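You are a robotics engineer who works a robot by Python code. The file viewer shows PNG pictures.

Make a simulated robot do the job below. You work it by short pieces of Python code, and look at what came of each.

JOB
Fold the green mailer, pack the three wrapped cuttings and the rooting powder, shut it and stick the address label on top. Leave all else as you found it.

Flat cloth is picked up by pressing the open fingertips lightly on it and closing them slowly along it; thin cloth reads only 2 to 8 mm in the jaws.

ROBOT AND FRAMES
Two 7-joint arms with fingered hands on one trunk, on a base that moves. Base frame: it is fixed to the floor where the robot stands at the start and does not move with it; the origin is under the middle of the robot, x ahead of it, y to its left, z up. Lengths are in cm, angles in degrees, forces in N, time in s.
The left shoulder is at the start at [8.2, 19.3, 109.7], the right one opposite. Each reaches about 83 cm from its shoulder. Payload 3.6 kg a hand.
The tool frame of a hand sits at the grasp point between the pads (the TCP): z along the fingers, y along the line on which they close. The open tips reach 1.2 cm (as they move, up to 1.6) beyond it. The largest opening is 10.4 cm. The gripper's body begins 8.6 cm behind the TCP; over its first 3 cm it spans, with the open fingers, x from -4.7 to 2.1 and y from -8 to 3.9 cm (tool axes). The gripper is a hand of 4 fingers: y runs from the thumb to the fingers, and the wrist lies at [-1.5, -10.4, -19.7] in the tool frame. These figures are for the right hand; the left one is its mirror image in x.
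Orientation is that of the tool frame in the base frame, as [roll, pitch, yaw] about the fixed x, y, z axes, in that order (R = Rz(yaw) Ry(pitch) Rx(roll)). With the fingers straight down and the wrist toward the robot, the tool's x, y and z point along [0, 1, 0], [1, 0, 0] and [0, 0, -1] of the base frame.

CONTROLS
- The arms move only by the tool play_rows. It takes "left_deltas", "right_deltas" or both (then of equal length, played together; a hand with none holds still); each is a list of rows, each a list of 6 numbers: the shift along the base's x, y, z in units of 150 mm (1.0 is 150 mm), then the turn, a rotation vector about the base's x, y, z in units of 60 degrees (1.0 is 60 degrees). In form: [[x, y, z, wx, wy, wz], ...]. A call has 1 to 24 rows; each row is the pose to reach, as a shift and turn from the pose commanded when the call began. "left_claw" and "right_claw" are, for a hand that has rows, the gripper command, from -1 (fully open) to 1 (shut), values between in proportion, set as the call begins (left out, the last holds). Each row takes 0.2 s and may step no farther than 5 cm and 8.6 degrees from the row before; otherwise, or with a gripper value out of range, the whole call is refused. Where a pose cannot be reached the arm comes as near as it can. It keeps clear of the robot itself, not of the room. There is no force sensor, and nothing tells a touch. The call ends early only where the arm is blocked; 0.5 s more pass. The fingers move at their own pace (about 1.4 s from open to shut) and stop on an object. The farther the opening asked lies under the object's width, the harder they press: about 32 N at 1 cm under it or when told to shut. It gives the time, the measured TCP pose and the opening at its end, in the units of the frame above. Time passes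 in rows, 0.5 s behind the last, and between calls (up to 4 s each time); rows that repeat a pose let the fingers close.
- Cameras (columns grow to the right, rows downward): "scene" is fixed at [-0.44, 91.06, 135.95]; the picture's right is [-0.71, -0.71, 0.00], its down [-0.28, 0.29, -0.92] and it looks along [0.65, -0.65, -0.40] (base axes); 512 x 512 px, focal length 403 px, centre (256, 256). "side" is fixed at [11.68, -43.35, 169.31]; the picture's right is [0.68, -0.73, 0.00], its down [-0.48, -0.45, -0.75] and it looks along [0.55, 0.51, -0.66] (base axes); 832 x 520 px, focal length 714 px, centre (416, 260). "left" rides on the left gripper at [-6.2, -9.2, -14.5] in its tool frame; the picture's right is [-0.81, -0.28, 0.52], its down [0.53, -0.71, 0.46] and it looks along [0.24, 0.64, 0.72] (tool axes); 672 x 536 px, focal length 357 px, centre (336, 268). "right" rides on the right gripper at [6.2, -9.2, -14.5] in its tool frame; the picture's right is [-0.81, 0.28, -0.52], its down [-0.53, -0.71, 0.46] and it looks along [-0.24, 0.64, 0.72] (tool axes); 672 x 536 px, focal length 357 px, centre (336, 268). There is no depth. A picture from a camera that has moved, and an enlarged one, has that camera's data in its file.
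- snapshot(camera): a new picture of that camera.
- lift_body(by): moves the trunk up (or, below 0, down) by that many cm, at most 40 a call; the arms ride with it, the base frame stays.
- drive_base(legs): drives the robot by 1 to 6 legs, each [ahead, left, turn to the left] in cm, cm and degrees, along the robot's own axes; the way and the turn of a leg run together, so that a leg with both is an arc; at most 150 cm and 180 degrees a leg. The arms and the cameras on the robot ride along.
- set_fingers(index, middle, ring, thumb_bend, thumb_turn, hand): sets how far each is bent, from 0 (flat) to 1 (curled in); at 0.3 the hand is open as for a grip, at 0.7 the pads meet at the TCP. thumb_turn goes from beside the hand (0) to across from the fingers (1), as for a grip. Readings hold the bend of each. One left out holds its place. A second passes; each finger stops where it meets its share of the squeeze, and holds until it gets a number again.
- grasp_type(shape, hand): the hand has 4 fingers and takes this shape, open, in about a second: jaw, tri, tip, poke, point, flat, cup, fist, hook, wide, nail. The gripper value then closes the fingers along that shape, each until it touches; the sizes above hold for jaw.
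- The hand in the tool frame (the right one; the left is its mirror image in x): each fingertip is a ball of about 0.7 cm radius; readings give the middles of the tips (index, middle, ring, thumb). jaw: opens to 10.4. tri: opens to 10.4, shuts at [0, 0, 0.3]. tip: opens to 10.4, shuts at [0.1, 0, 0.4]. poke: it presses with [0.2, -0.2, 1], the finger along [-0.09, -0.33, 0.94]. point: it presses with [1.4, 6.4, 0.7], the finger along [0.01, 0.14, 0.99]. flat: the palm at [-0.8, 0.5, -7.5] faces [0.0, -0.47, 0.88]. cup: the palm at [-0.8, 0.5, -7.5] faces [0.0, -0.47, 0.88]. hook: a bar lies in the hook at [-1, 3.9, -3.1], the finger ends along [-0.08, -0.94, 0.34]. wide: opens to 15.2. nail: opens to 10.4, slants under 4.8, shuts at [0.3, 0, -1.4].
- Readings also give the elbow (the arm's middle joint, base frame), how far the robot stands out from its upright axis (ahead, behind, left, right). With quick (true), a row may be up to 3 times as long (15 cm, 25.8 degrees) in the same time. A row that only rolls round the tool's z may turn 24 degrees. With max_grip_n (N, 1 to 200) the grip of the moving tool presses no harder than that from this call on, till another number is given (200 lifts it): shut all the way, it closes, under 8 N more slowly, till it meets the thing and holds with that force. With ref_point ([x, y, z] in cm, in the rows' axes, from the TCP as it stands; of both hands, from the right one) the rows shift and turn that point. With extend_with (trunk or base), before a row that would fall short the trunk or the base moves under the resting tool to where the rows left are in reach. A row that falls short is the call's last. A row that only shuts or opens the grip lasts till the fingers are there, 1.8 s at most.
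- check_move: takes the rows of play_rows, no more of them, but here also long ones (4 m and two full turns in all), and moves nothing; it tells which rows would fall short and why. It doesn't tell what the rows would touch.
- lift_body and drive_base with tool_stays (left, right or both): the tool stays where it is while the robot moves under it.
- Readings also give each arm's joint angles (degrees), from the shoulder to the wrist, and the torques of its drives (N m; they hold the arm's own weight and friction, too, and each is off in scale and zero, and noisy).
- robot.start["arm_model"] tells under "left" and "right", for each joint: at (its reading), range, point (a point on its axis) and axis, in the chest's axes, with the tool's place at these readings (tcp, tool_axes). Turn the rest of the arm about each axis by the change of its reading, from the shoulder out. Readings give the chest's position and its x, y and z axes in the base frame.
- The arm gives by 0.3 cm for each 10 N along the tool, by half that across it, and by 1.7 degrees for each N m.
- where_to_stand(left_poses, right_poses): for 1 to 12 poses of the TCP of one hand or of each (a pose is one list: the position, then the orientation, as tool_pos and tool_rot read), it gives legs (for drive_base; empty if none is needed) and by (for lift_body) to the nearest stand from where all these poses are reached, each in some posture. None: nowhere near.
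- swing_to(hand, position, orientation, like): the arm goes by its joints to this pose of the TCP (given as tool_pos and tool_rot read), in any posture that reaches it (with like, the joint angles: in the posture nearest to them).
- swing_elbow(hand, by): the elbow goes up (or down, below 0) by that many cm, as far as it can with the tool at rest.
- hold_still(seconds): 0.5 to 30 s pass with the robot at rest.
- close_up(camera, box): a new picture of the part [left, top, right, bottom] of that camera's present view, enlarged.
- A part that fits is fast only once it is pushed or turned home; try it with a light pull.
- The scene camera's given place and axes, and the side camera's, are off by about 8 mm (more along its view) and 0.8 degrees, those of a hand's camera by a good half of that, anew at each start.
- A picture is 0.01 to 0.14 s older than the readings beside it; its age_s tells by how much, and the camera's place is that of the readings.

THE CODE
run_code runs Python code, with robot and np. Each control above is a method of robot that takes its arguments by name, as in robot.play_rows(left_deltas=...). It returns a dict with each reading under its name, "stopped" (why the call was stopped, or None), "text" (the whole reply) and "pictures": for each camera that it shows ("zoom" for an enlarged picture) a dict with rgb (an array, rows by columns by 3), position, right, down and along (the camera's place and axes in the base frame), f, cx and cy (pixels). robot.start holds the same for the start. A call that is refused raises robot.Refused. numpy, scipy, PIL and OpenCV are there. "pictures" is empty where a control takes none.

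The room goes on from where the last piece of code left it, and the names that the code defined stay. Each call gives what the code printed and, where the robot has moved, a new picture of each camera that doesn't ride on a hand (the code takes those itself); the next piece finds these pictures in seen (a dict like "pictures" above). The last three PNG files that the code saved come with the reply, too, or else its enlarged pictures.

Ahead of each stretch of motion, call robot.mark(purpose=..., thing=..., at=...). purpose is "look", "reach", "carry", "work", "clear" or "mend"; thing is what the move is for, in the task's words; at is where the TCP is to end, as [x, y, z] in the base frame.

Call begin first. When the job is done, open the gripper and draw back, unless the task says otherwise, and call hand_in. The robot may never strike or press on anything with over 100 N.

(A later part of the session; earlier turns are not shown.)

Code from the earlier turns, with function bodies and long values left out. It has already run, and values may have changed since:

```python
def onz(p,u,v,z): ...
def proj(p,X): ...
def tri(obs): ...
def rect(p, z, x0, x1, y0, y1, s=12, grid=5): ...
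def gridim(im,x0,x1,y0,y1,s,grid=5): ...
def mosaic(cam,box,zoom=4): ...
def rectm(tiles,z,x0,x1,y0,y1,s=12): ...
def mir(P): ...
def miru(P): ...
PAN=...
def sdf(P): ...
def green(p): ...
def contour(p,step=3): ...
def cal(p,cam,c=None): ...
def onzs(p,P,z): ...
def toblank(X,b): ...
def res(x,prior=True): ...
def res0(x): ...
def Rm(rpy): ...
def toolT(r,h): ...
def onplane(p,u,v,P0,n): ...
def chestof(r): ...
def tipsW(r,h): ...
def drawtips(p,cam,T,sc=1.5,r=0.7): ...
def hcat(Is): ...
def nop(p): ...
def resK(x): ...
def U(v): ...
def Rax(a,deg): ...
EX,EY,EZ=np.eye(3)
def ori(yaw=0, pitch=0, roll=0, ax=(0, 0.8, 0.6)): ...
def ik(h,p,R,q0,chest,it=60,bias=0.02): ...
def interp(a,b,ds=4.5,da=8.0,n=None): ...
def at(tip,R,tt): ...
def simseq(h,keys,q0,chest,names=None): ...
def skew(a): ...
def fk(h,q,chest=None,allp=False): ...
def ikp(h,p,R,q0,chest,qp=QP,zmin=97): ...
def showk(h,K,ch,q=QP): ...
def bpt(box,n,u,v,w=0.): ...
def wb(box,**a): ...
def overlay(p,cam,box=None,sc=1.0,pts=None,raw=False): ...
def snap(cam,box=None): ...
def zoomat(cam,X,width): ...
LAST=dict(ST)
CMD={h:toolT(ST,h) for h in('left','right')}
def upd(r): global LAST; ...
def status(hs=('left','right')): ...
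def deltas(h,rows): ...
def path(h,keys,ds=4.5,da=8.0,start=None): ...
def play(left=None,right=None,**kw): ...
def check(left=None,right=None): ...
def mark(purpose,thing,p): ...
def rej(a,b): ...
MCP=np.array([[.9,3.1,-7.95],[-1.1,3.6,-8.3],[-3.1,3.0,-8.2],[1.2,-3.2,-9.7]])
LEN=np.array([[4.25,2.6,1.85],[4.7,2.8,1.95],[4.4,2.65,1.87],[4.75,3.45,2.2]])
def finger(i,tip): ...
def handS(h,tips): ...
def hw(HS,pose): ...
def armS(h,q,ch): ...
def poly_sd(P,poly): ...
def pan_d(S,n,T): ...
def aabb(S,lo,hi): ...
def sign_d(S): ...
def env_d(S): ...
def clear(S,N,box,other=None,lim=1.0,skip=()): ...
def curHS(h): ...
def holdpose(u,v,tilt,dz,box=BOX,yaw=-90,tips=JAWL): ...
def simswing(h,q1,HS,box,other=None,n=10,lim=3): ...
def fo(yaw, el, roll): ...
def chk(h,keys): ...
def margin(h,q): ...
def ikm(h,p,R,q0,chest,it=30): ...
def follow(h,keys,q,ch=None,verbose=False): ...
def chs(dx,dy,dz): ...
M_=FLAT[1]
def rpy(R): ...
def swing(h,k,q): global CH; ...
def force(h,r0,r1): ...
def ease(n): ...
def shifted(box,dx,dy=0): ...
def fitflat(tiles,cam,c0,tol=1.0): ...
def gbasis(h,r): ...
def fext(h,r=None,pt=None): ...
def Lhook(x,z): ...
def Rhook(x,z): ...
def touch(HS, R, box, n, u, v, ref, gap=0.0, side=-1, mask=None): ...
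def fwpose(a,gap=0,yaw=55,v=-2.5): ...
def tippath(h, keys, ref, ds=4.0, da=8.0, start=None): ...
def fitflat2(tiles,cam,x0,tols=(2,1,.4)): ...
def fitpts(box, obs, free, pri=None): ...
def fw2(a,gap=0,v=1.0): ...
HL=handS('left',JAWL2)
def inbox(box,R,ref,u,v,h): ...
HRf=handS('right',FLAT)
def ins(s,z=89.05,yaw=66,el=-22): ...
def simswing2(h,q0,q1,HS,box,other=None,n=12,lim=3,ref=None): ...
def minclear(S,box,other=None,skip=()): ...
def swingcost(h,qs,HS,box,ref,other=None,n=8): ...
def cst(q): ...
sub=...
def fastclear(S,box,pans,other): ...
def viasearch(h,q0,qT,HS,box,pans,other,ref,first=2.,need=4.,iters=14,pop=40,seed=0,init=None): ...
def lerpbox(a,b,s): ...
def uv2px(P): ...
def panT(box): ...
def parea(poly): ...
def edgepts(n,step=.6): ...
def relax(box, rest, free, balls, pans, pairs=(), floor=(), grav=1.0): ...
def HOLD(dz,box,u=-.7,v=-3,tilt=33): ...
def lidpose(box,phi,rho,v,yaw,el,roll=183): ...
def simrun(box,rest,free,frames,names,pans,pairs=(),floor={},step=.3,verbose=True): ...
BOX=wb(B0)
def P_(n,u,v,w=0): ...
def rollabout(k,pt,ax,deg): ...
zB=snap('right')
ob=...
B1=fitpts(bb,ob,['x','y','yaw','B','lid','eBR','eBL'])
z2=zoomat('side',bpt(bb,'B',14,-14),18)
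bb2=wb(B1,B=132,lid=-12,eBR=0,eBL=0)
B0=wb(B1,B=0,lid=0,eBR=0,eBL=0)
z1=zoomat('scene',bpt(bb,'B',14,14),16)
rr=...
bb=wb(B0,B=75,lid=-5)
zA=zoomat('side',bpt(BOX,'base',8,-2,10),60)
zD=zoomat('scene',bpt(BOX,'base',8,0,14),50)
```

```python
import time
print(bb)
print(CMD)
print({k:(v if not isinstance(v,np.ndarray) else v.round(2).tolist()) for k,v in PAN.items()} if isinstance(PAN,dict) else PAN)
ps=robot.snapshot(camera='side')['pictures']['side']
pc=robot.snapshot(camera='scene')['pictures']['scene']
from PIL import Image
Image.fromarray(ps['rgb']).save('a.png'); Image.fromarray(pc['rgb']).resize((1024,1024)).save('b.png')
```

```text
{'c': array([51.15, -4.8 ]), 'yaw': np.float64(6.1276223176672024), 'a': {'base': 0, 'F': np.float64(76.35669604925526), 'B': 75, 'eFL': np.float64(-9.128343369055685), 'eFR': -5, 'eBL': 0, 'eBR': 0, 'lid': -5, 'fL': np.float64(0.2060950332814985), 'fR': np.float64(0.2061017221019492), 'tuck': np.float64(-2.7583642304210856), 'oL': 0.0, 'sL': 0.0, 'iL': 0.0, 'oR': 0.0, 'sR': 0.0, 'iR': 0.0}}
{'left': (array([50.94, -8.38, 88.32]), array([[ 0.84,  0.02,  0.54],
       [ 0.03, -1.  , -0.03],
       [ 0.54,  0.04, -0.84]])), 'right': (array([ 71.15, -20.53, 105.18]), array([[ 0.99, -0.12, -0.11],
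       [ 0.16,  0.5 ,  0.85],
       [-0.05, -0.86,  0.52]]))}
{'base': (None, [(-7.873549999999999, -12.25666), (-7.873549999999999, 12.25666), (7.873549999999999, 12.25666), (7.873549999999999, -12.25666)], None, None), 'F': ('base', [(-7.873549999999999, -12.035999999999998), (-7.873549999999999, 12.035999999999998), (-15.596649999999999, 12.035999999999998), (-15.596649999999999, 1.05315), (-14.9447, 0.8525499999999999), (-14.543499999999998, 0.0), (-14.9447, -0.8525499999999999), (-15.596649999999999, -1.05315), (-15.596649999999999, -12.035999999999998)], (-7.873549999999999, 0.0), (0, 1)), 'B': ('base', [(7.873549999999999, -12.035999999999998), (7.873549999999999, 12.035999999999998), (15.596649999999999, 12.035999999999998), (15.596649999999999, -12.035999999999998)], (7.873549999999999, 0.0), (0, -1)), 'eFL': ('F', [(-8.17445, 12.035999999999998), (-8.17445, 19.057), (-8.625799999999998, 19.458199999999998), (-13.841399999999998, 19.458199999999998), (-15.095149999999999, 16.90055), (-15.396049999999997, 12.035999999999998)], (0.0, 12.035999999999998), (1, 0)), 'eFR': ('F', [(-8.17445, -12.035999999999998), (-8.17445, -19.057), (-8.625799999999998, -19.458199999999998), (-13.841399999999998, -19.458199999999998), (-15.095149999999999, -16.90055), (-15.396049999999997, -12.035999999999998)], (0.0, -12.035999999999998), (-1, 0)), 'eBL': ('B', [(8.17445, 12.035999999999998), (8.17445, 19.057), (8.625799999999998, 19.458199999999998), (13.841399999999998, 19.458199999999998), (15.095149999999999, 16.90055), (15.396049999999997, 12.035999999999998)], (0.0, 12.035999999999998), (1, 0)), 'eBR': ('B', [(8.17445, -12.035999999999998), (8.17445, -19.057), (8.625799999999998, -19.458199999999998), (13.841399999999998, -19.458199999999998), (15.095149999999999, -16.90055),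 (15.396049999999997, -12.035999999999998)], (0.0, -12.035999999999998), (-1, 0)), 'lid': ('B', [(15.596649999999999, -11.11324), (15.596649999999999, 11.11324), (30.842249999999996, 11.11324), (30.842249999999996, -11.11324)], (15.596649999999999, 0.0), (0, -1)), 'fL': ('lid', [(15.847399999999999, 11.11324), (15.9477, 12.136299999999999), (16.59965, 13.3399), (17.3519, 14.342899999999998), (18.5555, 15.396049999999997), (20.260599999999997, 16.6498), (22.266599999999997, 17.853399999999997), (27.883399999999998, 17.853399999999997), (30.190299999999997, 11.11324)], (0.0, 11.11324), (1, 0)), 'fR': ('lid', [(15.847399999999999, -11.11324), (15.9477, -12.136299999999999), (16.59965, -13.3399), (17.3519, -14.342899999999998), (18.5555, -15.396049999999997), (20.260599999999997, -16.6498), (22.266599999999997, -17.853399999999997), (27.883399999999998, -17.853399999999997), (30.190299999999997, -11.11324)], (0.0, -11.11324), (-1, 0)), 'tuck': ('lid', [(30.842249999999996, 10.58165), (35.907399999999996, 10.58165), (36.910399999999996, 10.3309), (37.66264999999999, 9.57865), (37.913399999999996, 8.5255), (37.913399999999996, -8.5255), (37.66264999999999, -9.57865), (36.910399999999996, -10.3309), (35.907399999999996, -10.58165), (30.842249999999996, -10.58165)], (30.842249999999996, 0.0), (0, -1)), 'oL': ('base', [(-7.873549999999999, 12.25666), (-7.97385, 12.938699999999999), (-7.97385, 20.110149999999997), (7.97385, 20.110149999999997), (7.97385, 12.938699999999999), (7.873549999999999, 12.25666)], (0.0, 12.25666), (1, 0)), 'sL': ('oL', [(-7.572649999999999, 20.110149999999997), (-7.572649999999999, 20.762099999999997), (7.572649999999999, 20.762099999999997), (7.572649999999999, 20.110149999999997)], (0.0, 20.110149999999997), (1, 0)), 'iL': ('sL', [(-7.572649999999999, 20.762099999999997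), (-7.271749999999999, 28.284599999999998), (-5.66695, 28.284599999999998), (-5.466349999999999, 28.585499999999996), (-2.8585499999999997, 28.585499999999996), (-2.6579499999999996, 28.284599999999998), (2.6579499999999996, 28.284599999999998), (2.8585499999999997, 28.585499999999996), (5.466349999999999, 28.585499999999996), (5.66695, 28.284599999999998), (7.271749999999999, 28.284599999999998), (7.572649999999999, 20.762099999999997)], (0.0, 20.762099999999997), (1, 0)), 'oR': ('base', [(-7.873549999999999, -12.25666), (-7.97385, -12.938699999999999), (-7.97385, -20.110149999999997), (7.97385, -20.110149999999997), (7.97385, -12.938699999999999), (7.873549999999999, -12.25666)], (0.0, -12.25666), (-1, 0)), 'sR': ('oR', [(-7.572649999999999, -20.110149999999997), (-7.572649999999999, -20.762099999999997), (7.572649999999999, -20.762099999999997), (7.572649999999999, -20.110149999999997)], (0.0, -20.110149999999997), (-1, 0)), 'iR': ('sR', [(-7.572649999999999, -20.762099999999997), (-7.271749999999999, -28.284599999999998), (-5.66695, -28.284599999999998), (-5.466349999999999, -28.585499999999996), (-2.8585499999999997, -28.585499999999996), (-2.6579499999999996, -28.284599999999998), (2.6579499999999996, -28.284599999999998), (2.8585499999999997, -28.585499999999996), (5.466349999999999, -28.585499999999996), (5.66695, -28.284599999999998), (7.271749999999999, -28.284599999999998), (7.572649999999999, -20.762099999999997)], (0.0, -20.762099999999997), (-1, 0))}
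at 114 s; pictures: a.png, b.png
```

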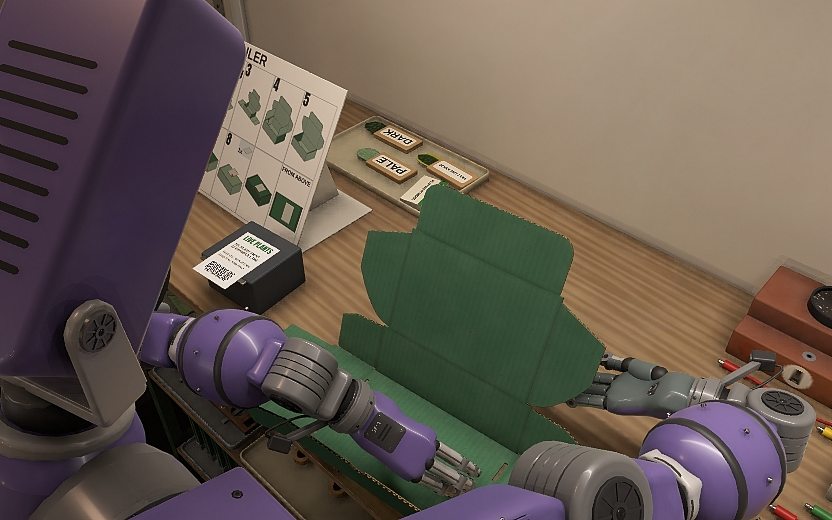

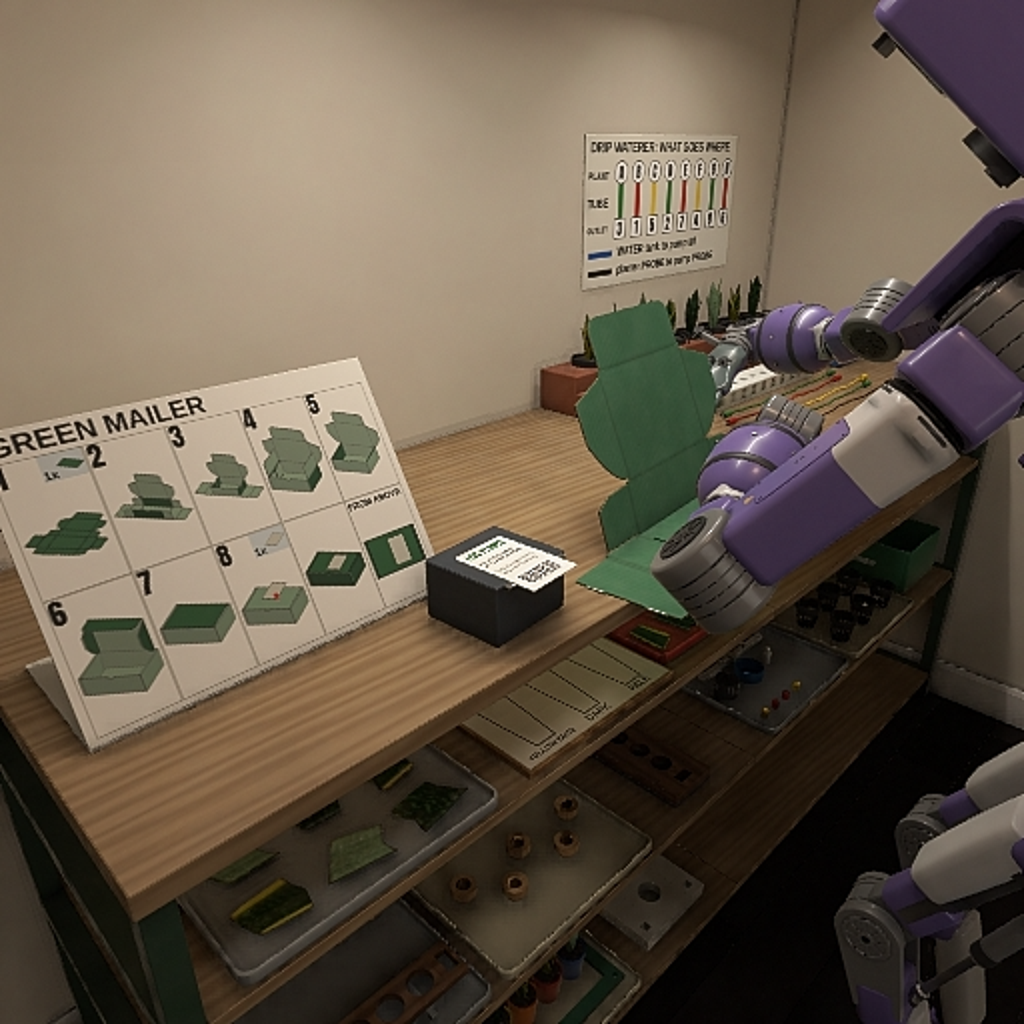

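```python
CH=chestof(LAST)
BOX=wb(bb,lid=-7)
pl=snap('left');pr=snap('right');pz=zoomat('side',[55,-5,95],62);pc=zoomat('scene',[55,-3,97],50)
hcat([overlay(pl,'left',BOX,1.3),overlay(pr,'right',BOX,1.3)]).save('a.png')
overlay(pz,'side',BOX,1.6).save('b.png')
overlay(pc,'scene',BOX,2).save('c.png')
```

```text
at 117 s; pictures: a.png, b.png, c.png
```

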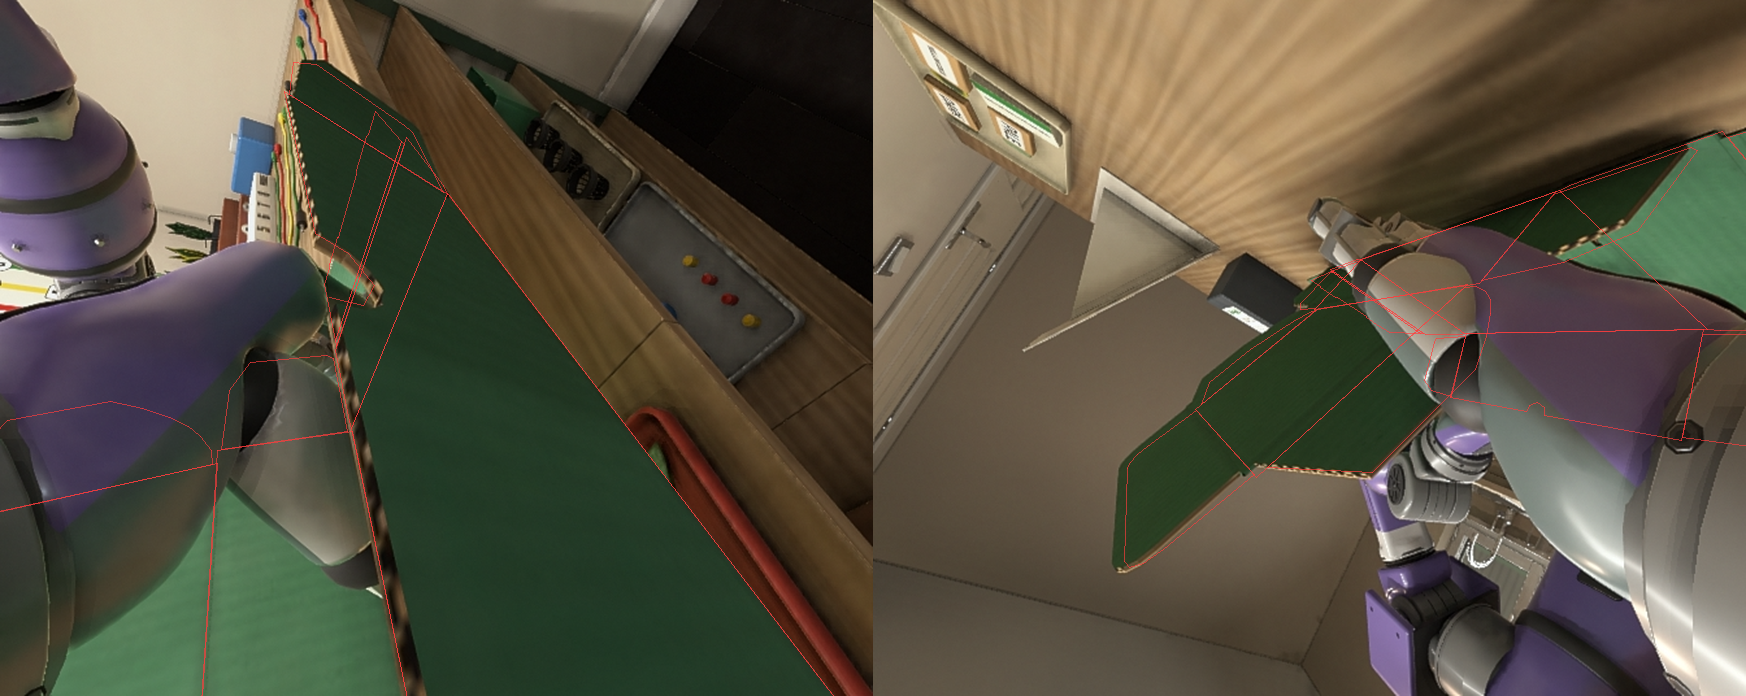

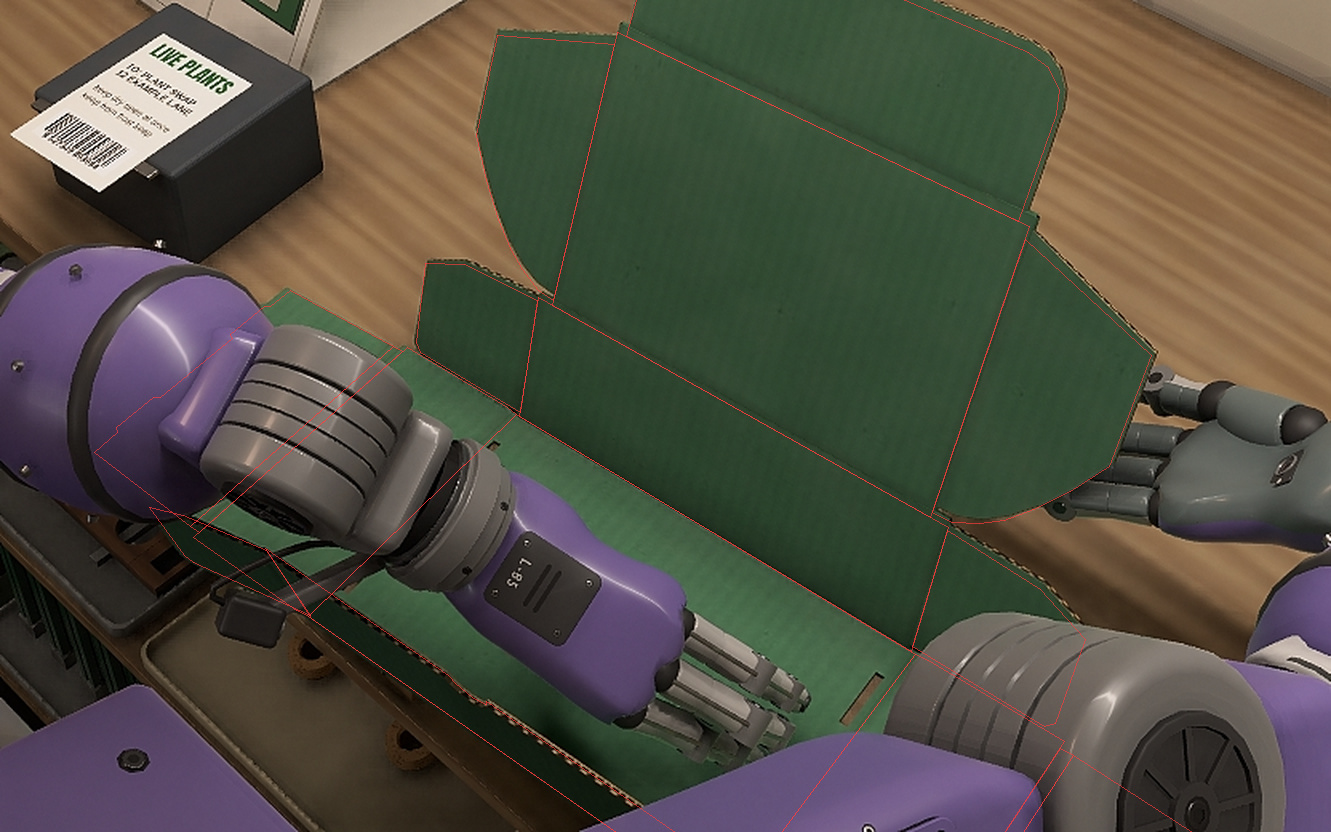

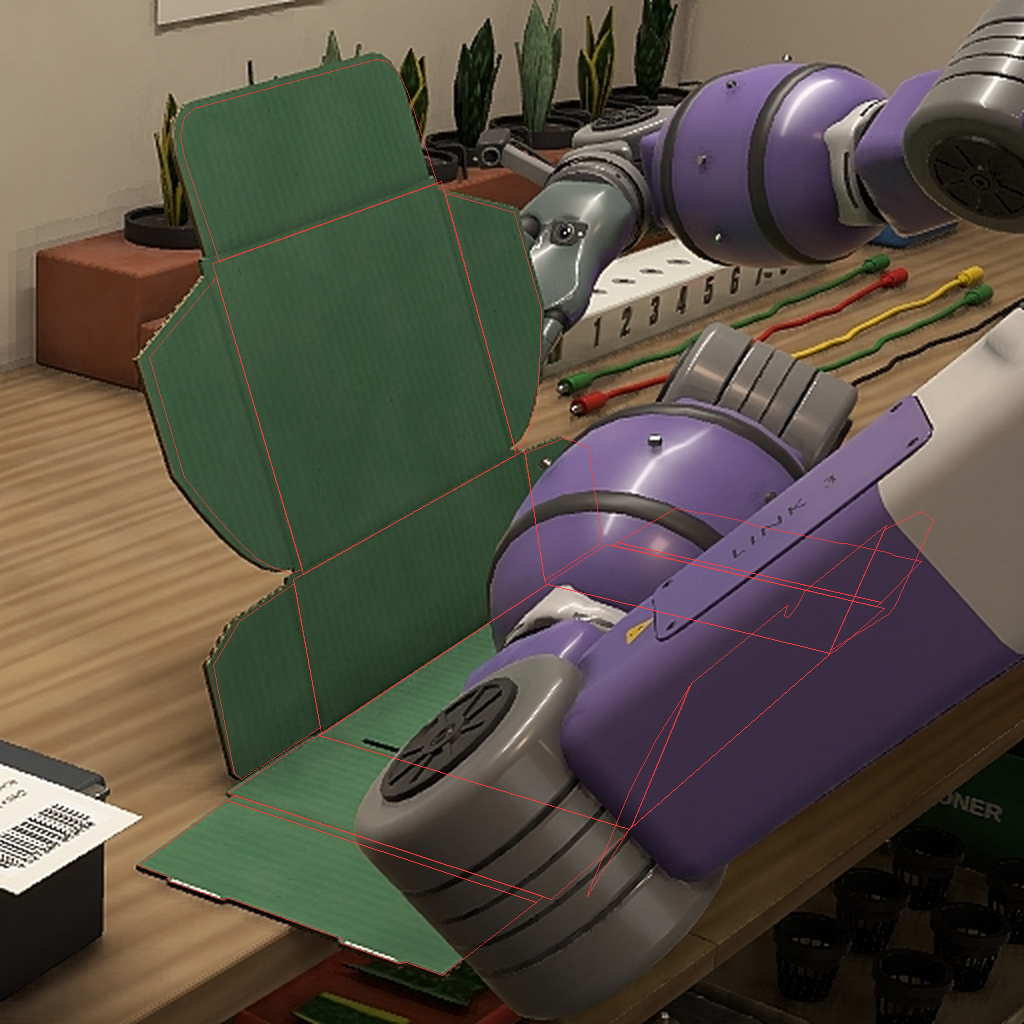

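```python
RHS=np.array([[0,1,0],[0,0,1],[1,0,0.]])
MV=np.diag([1,-1,1.]);MX=np.diag([-1,1,1.])
def hso(yaw=0,tilt=15,roll=8): return Rax(EZ,yaw)@Rax(EX,-tilt)@Rax(EY,-roll)@RHS
def bpose(h,box,R,ref,u,v,hh):
    # pose planned for the right hand at the right side, in the box's axes; mirrored for the left hand
    ref=np.array(ref,float)
    if h=='left': R=MV@R@MX;ref=MX@ref;v=-v
    return inbox(box,R,ref,u,v,hh)
TY=np.array([[.7,3.3,5.9,9.59],[.7,3.3,5.9,10.59],[.8,3.4,6.,9.73],[-.8,-3.4,-6,-8.4]])
TZ=np.array([[.4,.85,.25,-2.53],[.4,.85,.4,-1.87],[0,.5,0,-2.39],[.3,.7,.2,-1.3]])
TX=np.array([[.6,.58,.62,1.21],[-1.1]*4,[-2.7,-2.73,-2.82,-3.29],[0]*4])
def jtips(h,w):
    y=(w+1.4)/2*np.array([1,1,1.015,-1.015]);T=np.array([[np.polyval(np.polyfit(TY[i],TX[i],3),y[i]),y[i],np.polyval(np.polyfit(TY[i],TZ[i],3),y[i])] for i in range(4)])
    return T@MX if h=='left' else T
print(jtips('right',15.2),MCP,LEN)
q0=np.array(LAST['right_joint angles'])
for nm,k in [('pre',bpose('right',BOX,hso(14,15),[0,0,0],3,-24,4.5)),('in',bpose('right',BOX,hso(0,15),[0,0,0],0,-7,4)),('V',bpose('right',BOX,hso(0,0,16),[0,0,0],0,-10,9))]:
    for cfg,qq in (('A',[40,40,-30,90,-80,50,-150]),('B',[40,40,-30,90,100,-50,30])):
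        q,e,P=ikp('right',k[0],k[1],np.array(qq,float),CH,qp=np.array(qq,float))
        print(nm,cfg,q.round(0),round(e,2),P[3].round(0),P[5].round(0))
```

```text
[[ 0.9   8.3  -1.29]
 [-1.1   8.3  -0.59]
 [-3.06  8.42 -1.33]
 [ 0.   -8.42 -1.32]] [[ 0.9   3.1  -7.95]
 [-1.1   3.6  -8.3 ]
 [-3.1   3.   -8.2 ]
 [ 1.2  -3.2  -9.7 ]] [[4.25 2.6  1.85]
 [4.7  2.8  1.95]
 [4.4  2.65 1.87]
 [4.7  3.42 2.19]]
pre A [  40.   19.   28.   84.  -90.  103. -172.] 5.46 [ 26. -34.  95.] [ 51. -48. 101.]
pre B [ 44.  41.  -9.  61. 126. -85. -22.] 0.0 [ 27. -42. 101.] [ 54. -50.  95.]
in A [  16.   19.    4.  110.  -90.   59. -172.] 1.21 [ 15. -33.  93.] [ 44. -32.  96.]
in B [ 18.  39. -15. 106. 116. -38.  -8.] 0.0 [ 17. -41.  97.] [ 44. -33.  94.]
V A [  26.   -5.   30.  107.  -90.   90. -172.] 2.6 [ 20. -21.  91.] [ 44. -36.  96.]
V B [ 18.  37. -10. 100. 140. -48. -25.] 0.0 [ 16. -40.  97.] [ 45. -35.  93.]
at 117 s; pictures: none, as the robot has not moved
```

```python
HRf=curHS('right');Lnow=hw(curHS('left'),toolT(LAST,'left'))
print(clear(hw(HRf,toolT(LAST,'right')),HRf[1],BOX,Lnow,6))
kpre=bpose('right',BOX,hso(5,20),[0,0,0],5,-27,9)
qT,e,P=ikp('right',*kpre,np.array([40,40,-20,80,120,-70,-20.]),CH,qp=np.array([40,40,-20,80,120,-70,-20.]));print(qT.round(0),e,kpre[0])
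simswing2('right',q0,qT,HRf,BOX,Lnow,n=14,lim=5,ref=M_)
print(len(sub))
```

```text
B:1.95(ringT) eBR:2.12(ringT) lid:0.74(ringT) fR:0.07(ring1)
[ 40.  43.   2.  72. 118. -78. -12.] 8.367040822146919e-05 [ 59.   -31.11  97.12]
0.0 [ 66. -14.  97.] dev 0 B:1.92(ringT) eBR:2.09(ringT) lid:0.81(ringT) fR:0.16(ring1)
0.07 [ 73. -13. 100.] dev 5 lid:4.95(ring2) fR:3.16(palm)
0.14 [ 78. -15. 104.] dev 12 
0.21 [ 83. -20. 108.] dev 19 
0.29 [ 87. -26. 110.] dev 26 
0.36 [ 89. -34. 111.] dev 31 cables:4.78(cam)
0.43 [ 90. -41. 109.] dev 33 table:3.74(cam) cables:2.16(cam)
0.5 [ 90. -46. 106.] dev 34 table:2.02(cam) cables:0.44(cam) pump:3.44(ths0)
0.57 [ 89. -50. 102.] dev 33 table:1.53(cam) cables:-0.05(cam) pump:1.41(th2)
0.64 [ 88. -51.  97.] dev 30 table:2.37(cam) cables:0.79(cam) pump:-0.29(th2)
0.71 [ 86. -49.  94.] dev 27 table:3.85(ths0) cables:2.27(ths0) pump:-0.74(idxT)
0.79 [ 84. -46.  92.] dev 22 table:2.74(ringT) cables:1.16(ringT) pump:-1.72(rings2)
0.86 [ 80. -41.  92.] dev 16 table:2.25(ringT) cables:0.67(ringT) pump:3.68(rings2)
0.93 [ 76. -35.  94.] dev 8 table:3.97(ringT) cables:3.65(palm)
1.0 [ 70. -31.  98.] dev 0 
23
at 117 s; pictures: none, as the robot has not moved
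```

```python
def poseq(h,q): return fk(h,np.array(q,float),CH)
for qv in ([50,30,-25,80,-63,15,-103],[55,25,-25,80,-63,25,-103],[45,30,-15,85,-63,20,-103]):
    p,R,P,A=fk('right',np.array(qv,float),CH,True);print(qv,'tip',(p+R@M_).round(0),'wr',P[5].round(0),'elb',P[3].round(0),'axis',A[6].round(2))
for yaw,v,u in((-25,-27,6),(-35,-27,8),(-15,-26,6)):
    kpre=bpose('right',BOX,hso(yaw,15),[0,0,0],u,v,9)
    qT,e,P=ikp('right',*kpre,np.array([40,40,-20,80,120,-70,-20.]),CH,qp=np.array([40,40,-20,80,120,-50,-20.]));print(yaw,qT.round(0),round(e,2),(kpre[0]+kpre[1]@M_).round(0),P[5].round(0))
```

```text
[50, 30, -25, 80, -63, 15, -103] tip [ 84. -19.  94.] wr [ 59. -30.  99.] elb [ 31. -37.  99.] axis [0.86 0.51 0.04]
[55, 25, -25, 80, -63, 25, -103] tip [ 83. -10. 100.] wr [ 61. -27. 102.] elb [ 33. -34.  99.] axis [0.72 0.68 0.12]
[45, 30, -15, 85, -63, 20, -103] tip [ 82. -22.  98.] wr [ 57. -33. 100.] elb [ 29. -37.  98.] axis [0.85 0.51 0.12]
-25 [ 15.  41.  11.  99. 114. -39.   3.] 0.0 [ 70. -36.  98.] [ 44. -46.  99.]
-35 [ 13.  41.   8. 104. 100. -24.  16.] 0.0 [ 70. -37.  98.] [ 44. -43.  99.]
-15 [ 22.  42.   8.  91. 119. -51.  -3.] 0.0 [ 70. -33.  98.] [ 47. -48.  99.]
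at 117 s; pictures: none, as the robot has not moved
```

```python
CMD['right']=toolT(LAST,'right')
kpre=bpose('right',BOX,hso(-25,15),[0,0,0],6,-26,10)
qT,e,P=ikp('right',*kpre,np.array([40,40,-20,80,120,-70,-20.]),CH,qp=np.array([20,40,0,95,115,-40,0.]));print(qT.round(0),e)
qv=np.r_[qT[:4]+[6,0,0,-3],-63,22,-103];kv=poseq('right',qv);print('via tip',(kv[0]+kv[1]@M_).round(1),rpy(kv[1]))
k0=CMD['right'];Rmid=interp(k0,kv,n=3)[0][1]
k1=at(k0[0]+k0[1]@M_+[3.0,-7,0.3],Rmid,M_)
rows=tippath('right',[k1,kv],M_)
for k in rows: print((k[0]+k[1]@M_).round(1),clear(hw(HRf,k),HRf[1],BOX,Lnow,4))
print(chk('right',rows))
Q,mm,we,tot=follow('right',[k1,kv],q0,verbose=True)
simswing2('right',Q[-1],qT,HRf,BOX,Lnow,n=12,lim=6,ref=M_)
```

```text
[ 14.  41.  12. 102. 110. -38.   7.] 6.156607899646283e-05
via tip [ 73.  -41.2  99.8] [-46.89261837866973, -30.49440277283642, -74.74942527758172]
[ 66.9 -16.   96.9] B:2.66(ringT) eBR:2.50(ringT) lid:2.22(ringT) fR:0.36(ring2)
[ 67.7 -17.8  97. ] B:3.87(ringT) eBR:2.93(ringT) lid:3.80(ringT) fR:0.92(ring2)
[ 68.4 -19.5  97.1] eBR:3.40(ringT) fR:1.93(ring2)
[ 69.2 -21.3  97.1] fR:3.06(ringT)
[ 69.7 -23.8  97.5] 
[ 70.1 -26.3  97.8] 
[ 70.6 -28.7  98.1] 
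[ 71.1 -31.2  98.5] 
[ 71.6 -33.7  98.8] 
[ 72.1 -36.2  99.1] 
[ 72.5 -38.7  99.5] 
[ 73.  -41.2  99.8] 
every row is in reach
   [ 170.  -23.  -68.    2.  -94.  102. -172.] e 132.7 elb [ 30.  -7. 146.] wr [ 45.   2. 168.]
   [ 170.  -23.  -53.    2.  -82.  107. -172.] e 149.7 elb [ 29.  -8. 146.] wr [ 45.   2. 168.]
0.0 [ 57.  19. 150.] dev 0 
0.08 [ 58.  24. 151.] dev 4 
0.17 [ 60.  24. 153.] dev 5 
0.25 [ 65.  20. 156.] dev 13 
0.33 [ 71.  12. 157.] dev 24 
0.42 [ 78.   1. 153.] dev 33 
0.5 [ 83. -10. 147.] dev 38 
0.58 [ 87. -21. 137.] dev 37 fR:4.38(arm1)
0.67 [ 87. -30. 127.] dev 33 eFR:5.80(arm4)
0.75 [ 85. -37. 117.] dev 25 
0.83 [ 82. -40. 109.] dev 17 table:5.11(arm1) cables:4.29(arm1)
0.92 [ 76. -39. 103.] dev 9 
1.0 [ 69. -35.  99.] dev 0
at 119 s; pictures: scene, side
```

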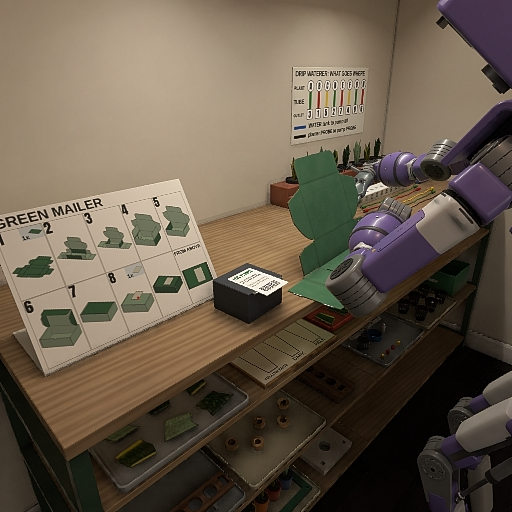

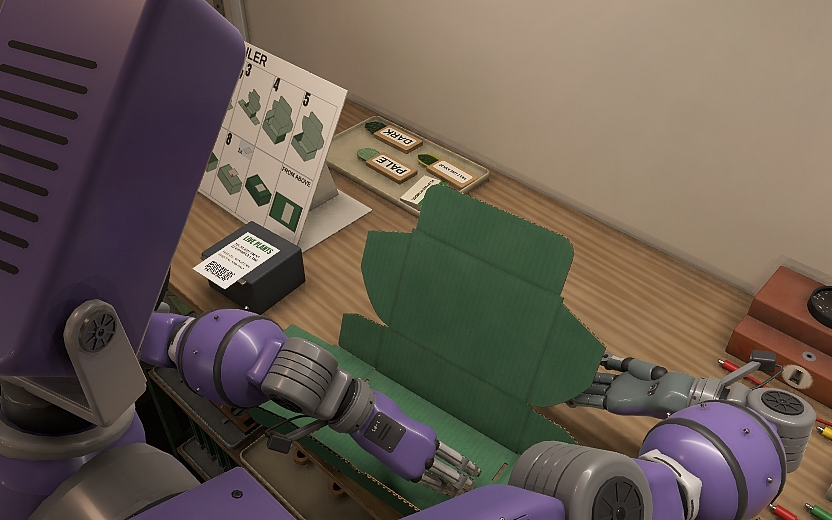

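```python
def play(left=None,right=None,**kw):
    rows={h:list(r) for h,r in(('left',left),('right',right)) if r is not None}
    n=max(len(r) for r in rows.values())
    for h in rows: rows[h]+=[rows[h][-1]]*(n-len(rows[h]))
    k=int(np.ceil(n/24));cuts=np.linspace(0,n,k+1).round().astype(int)
    global CH,SHORT
    for a,b in zip(cuts[:-1],cuts[1:]):
        args={h+'_deltas':deltas(h,rows[h][a:b]) for h in rows}
        r=upd(robot.play_rows(**args,**kw));CH=chestof(LAST)
        SHORT=bool(r.get('stopped')) or 'out of reach' in r['text'] or 'short by' in r['text']
        if SHORT:
            print(r['text'])
            for h in rows: CMD[h]=toolT(r,h)
            raise RuntimeError('fell short or stopped')
        for h in rows: CMD[h]=rows[h][b-1]
    return r
LAST={k:v for k,v in LAST.items() if 'out of reach' not in k}
mark('clear','green mailer lid',kv[0])
r=play(right=rows);status()
print(r['text'][-900:])
```

```text
left pos [50.92 -8.52 89.19] dev [-0.02 -0.14  0.87] rot dev [ 0.29 -0.49  0.01] w 9.48 
   q [ 59.4  30.  -67.2 124.6  25.7 -60.8 -19. ] tau [ 5.85  2.78  0.84 -0.33  0.8  -0.75  0.33] elb [33.53, 29.58, 99.83] 
   tips [[50.66, -14.46, 88.8], [52.17, -14.35, 89.69], [53.38, -14.37, 90.95], [51.14, -2.66, 89.03]]
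right pos [ 66.26 -39.1  107.86] dev [-0.14  0.09 -0.26] rot dev [ 0.06 -0.24 -0.1 ] w 0.0 
   q [  20.8   37.9   13.4   98.6  -67.2   24.1 -101.4] tau [ 7.21  9.64  6.97  4.47  0.3  -0.24 -0.18] elb [17.55, -41.95, 97.9] 
   tips [[72.32, -43.09, 101.05], [72.87, -41.12, 99.46], [71.54, -39.43, 98.71], [68.6, -45.99, 103.6]]
t 122.0 chest [13.88, -2.94, 122.91]
]
left_joint angles: [59.4, 30.0, -67.2, 124.6, 25.7, -60.8, -19.0]
left_joint torques: [5.85, 2.78, 0.84, -0.33, 0.8, -0.75, 0.33]
left_elbow: [33.53, 29.58, 99.83]
right_tool_pos: [66.26, -39.1, 107.86]
right_tool_rot: [-46.6, -30.5, -75.0]
right_grip_width: 0.0
right_shape: flat
right_bend: [0.0, 0.0, 0.0, 0.32, 0.0]
right_fingertips: [[1.22, 9.58, -2.42], [-1.11, 10.64, -1.99], [-3.19, 9.79, -2.36], [4.09, 5.67, -4.71]]
right_joint angles: [20.8, 37.9, 13.4, 98.6, -67.2, 24.1, -101.4]
right_joint torques: [7.21, 9.64, 6.97, 4.47, 0.3, -0.24, -0.18]
right_elbow: [17.55, -41.95, 97.9]
right joints allow a turn about the tool's z of: [110.0, -50.0]
trunk travel left (down, up): [-45.1, 8.5]
robot x, y, heading: [9.9, -3.02, 0.1]
stands out: [63.7, 26.0, 39.4, 50.3]
chest position: [13.88, -2.94, 122.91]
chest axes: [[0.92, 0.0016, -0.392], [-0.0018, 1.0, -0.0001], [0.392, 0.0008, 0.92]]
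at 122 s; pictures: scene, side
```

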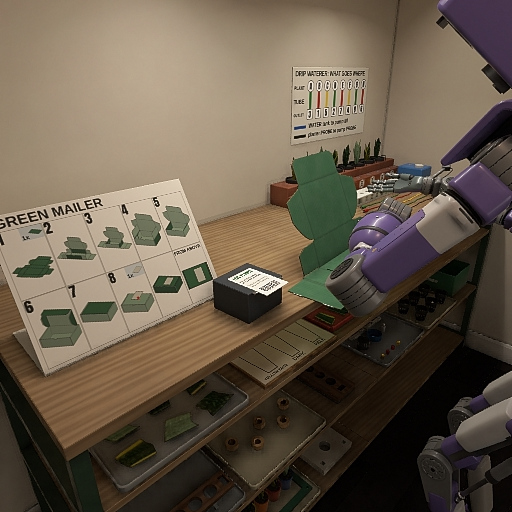

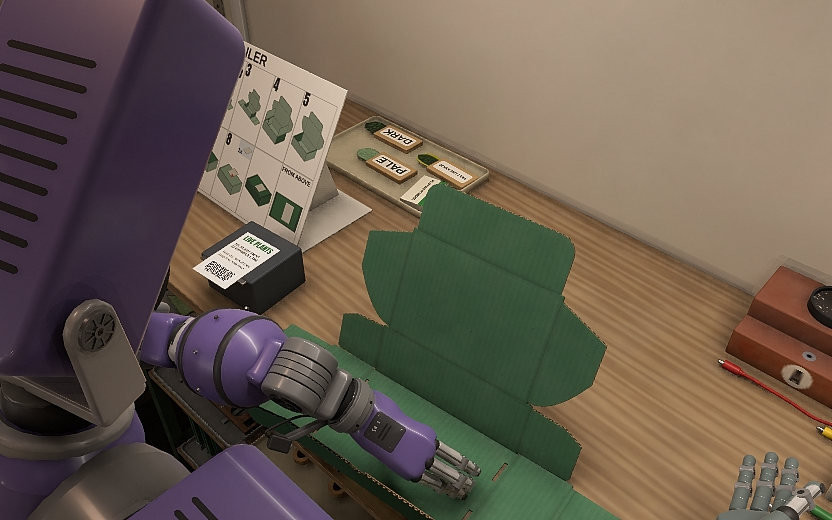

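```python
q0=np.array(LAST['right_joint angles']);HRf=curHS('right')
for yaw,tilt,u,v,hh in((-25,15,6,-26,10),(-25,20,3,-26,13),(-30,25,2,-26,13)):
    kpre=bpose('right',BOX,hso(yaw,tilt),[0,0,0],u,v,hh)
    qT,e,P=ikp('right',*kpre,np.array([40,40,-20,80,120,-70,-20.]),CH,qp=np.array([20,40,5,100,115,-40,0.]));print(qT.round(0),e,P[5].round(0))
    simswing2('right',q0,qT,HRf,BOX,Lnow,n=10,lim=6,ref=M_)
```

```text
[ 14.  41.  12. 102. 110. -38.   7.] 4.787329051521917e-05 [ 44. -45. 100.]
0.0 [ 73. -41.  99.] dev 0 
0.1 [ 73. -40. 102.] dev 2 
0.2 [ 73. -40. 103.] dev 5 
0.3 [ 72. -41. 105.] dev 8 
0.4 [ 72. -42. 105.] dev 12 table:4.96(cam) cables:3.38(cam)
0.5 [ 72. -43. 105.] dev 14 table:3.76(cam) cables:2.18(cam)
0.6 [ 72. -43. 104.] dev 15 table:4.46(cam) cables:2.95(cam)
0.7 [ 72. -43. 102.] dev 13 
0.8 [ 72. -41. 100.] dev 10 cables:5.82(wrist)
0.9 [ 71. -39.  99.] dev 6 cables:5.70(wrist)
1.0 [ 69. -35.  99.] dev 0 
[  9.  41.  21. 112.  98. -43.  20.] 0.00010246236854742176 [ 41. -46. 105.]
0.0 [ 73. -41.  99.] dev 0 
0.1 [ 72. -41. 102.] dev 3 
0.2 [ 72. -41. 105.] dev 6 
0.3 [ 71. -42. 107.] dev 9 
0.4 [ 71. -43. 108.] dev 11 cables:5.42(cam)
0.5 [ 70. -44. 108.] dev 13 cables:4.73(cam)
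0.6 [ 70. -44. 108.] dev 13 
0.7 [ 70. -44. 106.] dev 12 
0.8 [ 69. -43. 104.] dev 9 
0.9 [ 68. -40. 103.] dev 5 
1.0 [ 66. -35. 102.] dev 0 
[  4.  40.  24. 120.  84. -42.  32.] 0.0001441505934568007 [ 39. -44. 107.]
0.0 [ 73. -41.  99.] dev 0 
0.1 [ 72. -40. 102.] dev 4 
0.2 [ 71. -40. 105.] dev 6 
0.3 [ 71. -41. 107.] dev 9 
0.4 [ 70. -42. 109.] dev 11 
0.5 [ 69. -43. 110.] dev 11 cables:5.89(cam)
0.6 [ 69. -44. 110.] dev 11 
0.7 [ 68. -44. 109.] dev 10 
0.8 [ 68. -43. 107.] dev 8 
0.9 [ 67. -40. 104.] dev 4 
1.0 [ 65. -36. 102.] dev 0
at 122 s; pictures: none, as the robot has not moved
```

```python
kpre=bpose('right',BOX,hso(-25,20),[0,0,0],3,-26,13)
qT,e,P=ikp('right',*kpre,np.array([40,40,-20,80,120,-70,-20.]),CH,qp=np.array([20,40,5,100,115,-40,0.]))
mark('reach','right ears of the green mailer',kpre[0])
r=swing('right',kpre,qT);status(('right',))
r=upd(robot.grasp_type(shape='wide',hand='right'))
print(LAST['right_fingertips'],LAST['right_bend'],LAST['right_grip_width'])
pr=snap('right');overlay(pr,'right',BOX,1.6).save('a.png')
```

```text
right pos [ 56.9  -30.31 101.12] dev [-0.01  0.02  0.  ] rot dev [-0.22 -0.    0.16] w 0.0 
   q [  3.   52.9  15.4 111.9 111.2 -29.9  13.6] tau [ 4.72  9.82  8.47  3.03  0.45  0.39 -0.16] elb [12.15, -47.58, 104.2] 
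   tips [[65.27, -34.62, 104.35], [66.47, -35.38, 102.18], [65.59, -36.25, 100.26], [60.79, -34.53, 107.29]]
t 126.4 chest [13.79, -2.98, 123.02]
[[0.59, 8.32, -1.52], [-1.14, 8.5, -1.32], [-2.88, 8.37, -1.7], [1.1, -7.43, -0.98]] [0.14, 0.14, 0.12, 0.03, 0.76] 12.74
at 127 s; pictures: scene, side, a.png
```

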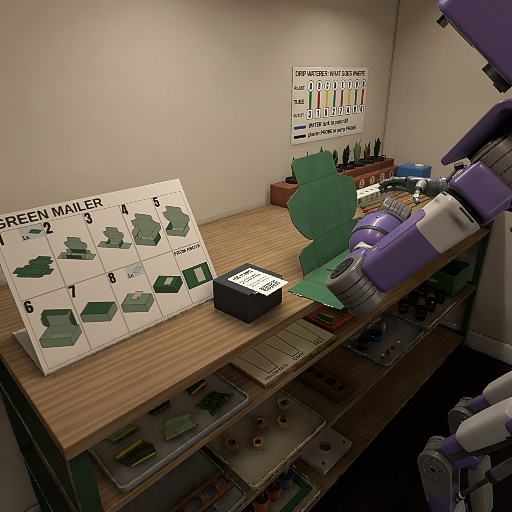

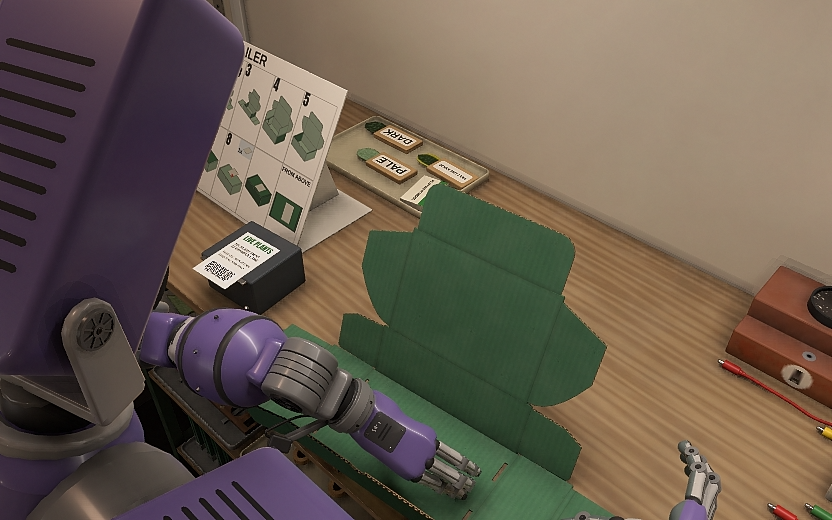

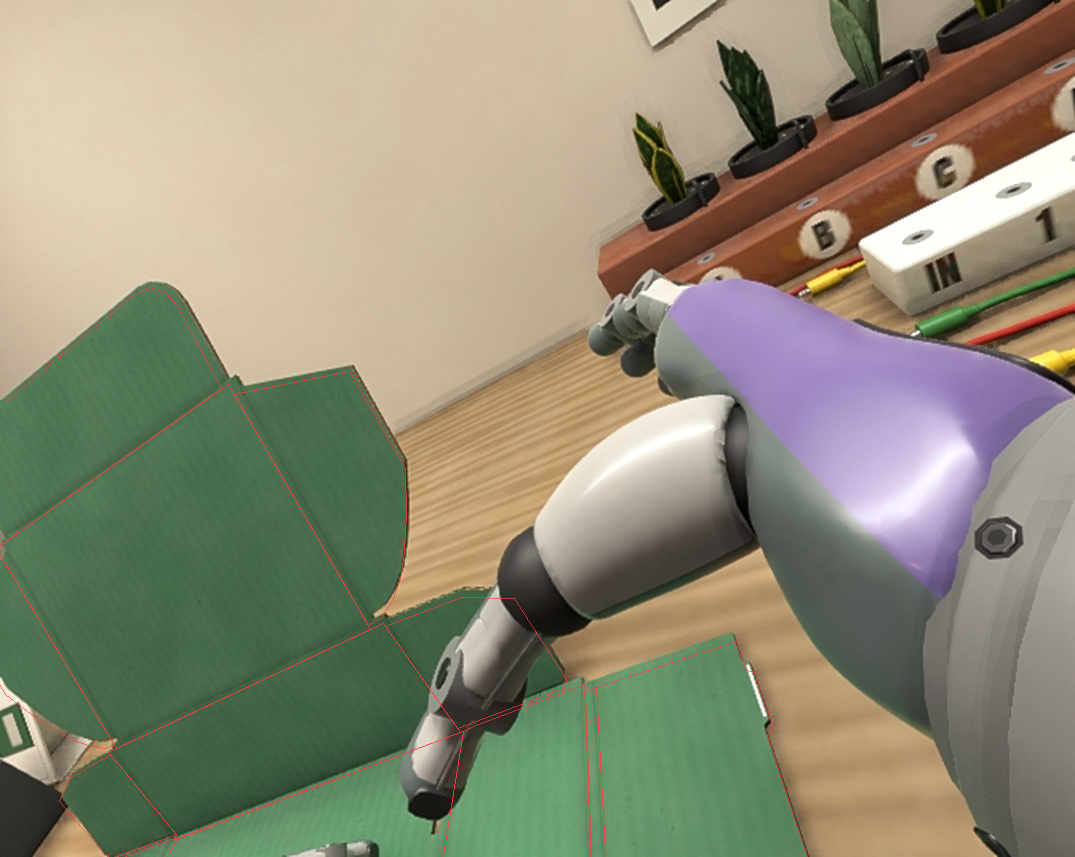

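```python
r=robot.snapshot(camera='right');print([k for k in r.keys()][:12]);
if 'right_fingertips' in r: upd(r);print(r['right_fingertips'],r['right_bend'],r['right_grip_width'])
p1=zoomat('right',bpt(BOX,'eBR',12,-16),22);p2=zoomat('side',bpt(BOX,'eBR',10,-14),26);p3=zoomat('left',bpt(BOX,'eFR',-12,-16),24)
overlay(p1,'right',BOX,1.5).save('a.png');overlay(p2,'side',BOX,1.5).save('b.png');overlay(p3,'left',BOX,1.5).save('c.png')
```

```text
['stopped', 'text', 'taken', 'pictures']
at 130 s; pictures: a.png, b.png, c.png
```

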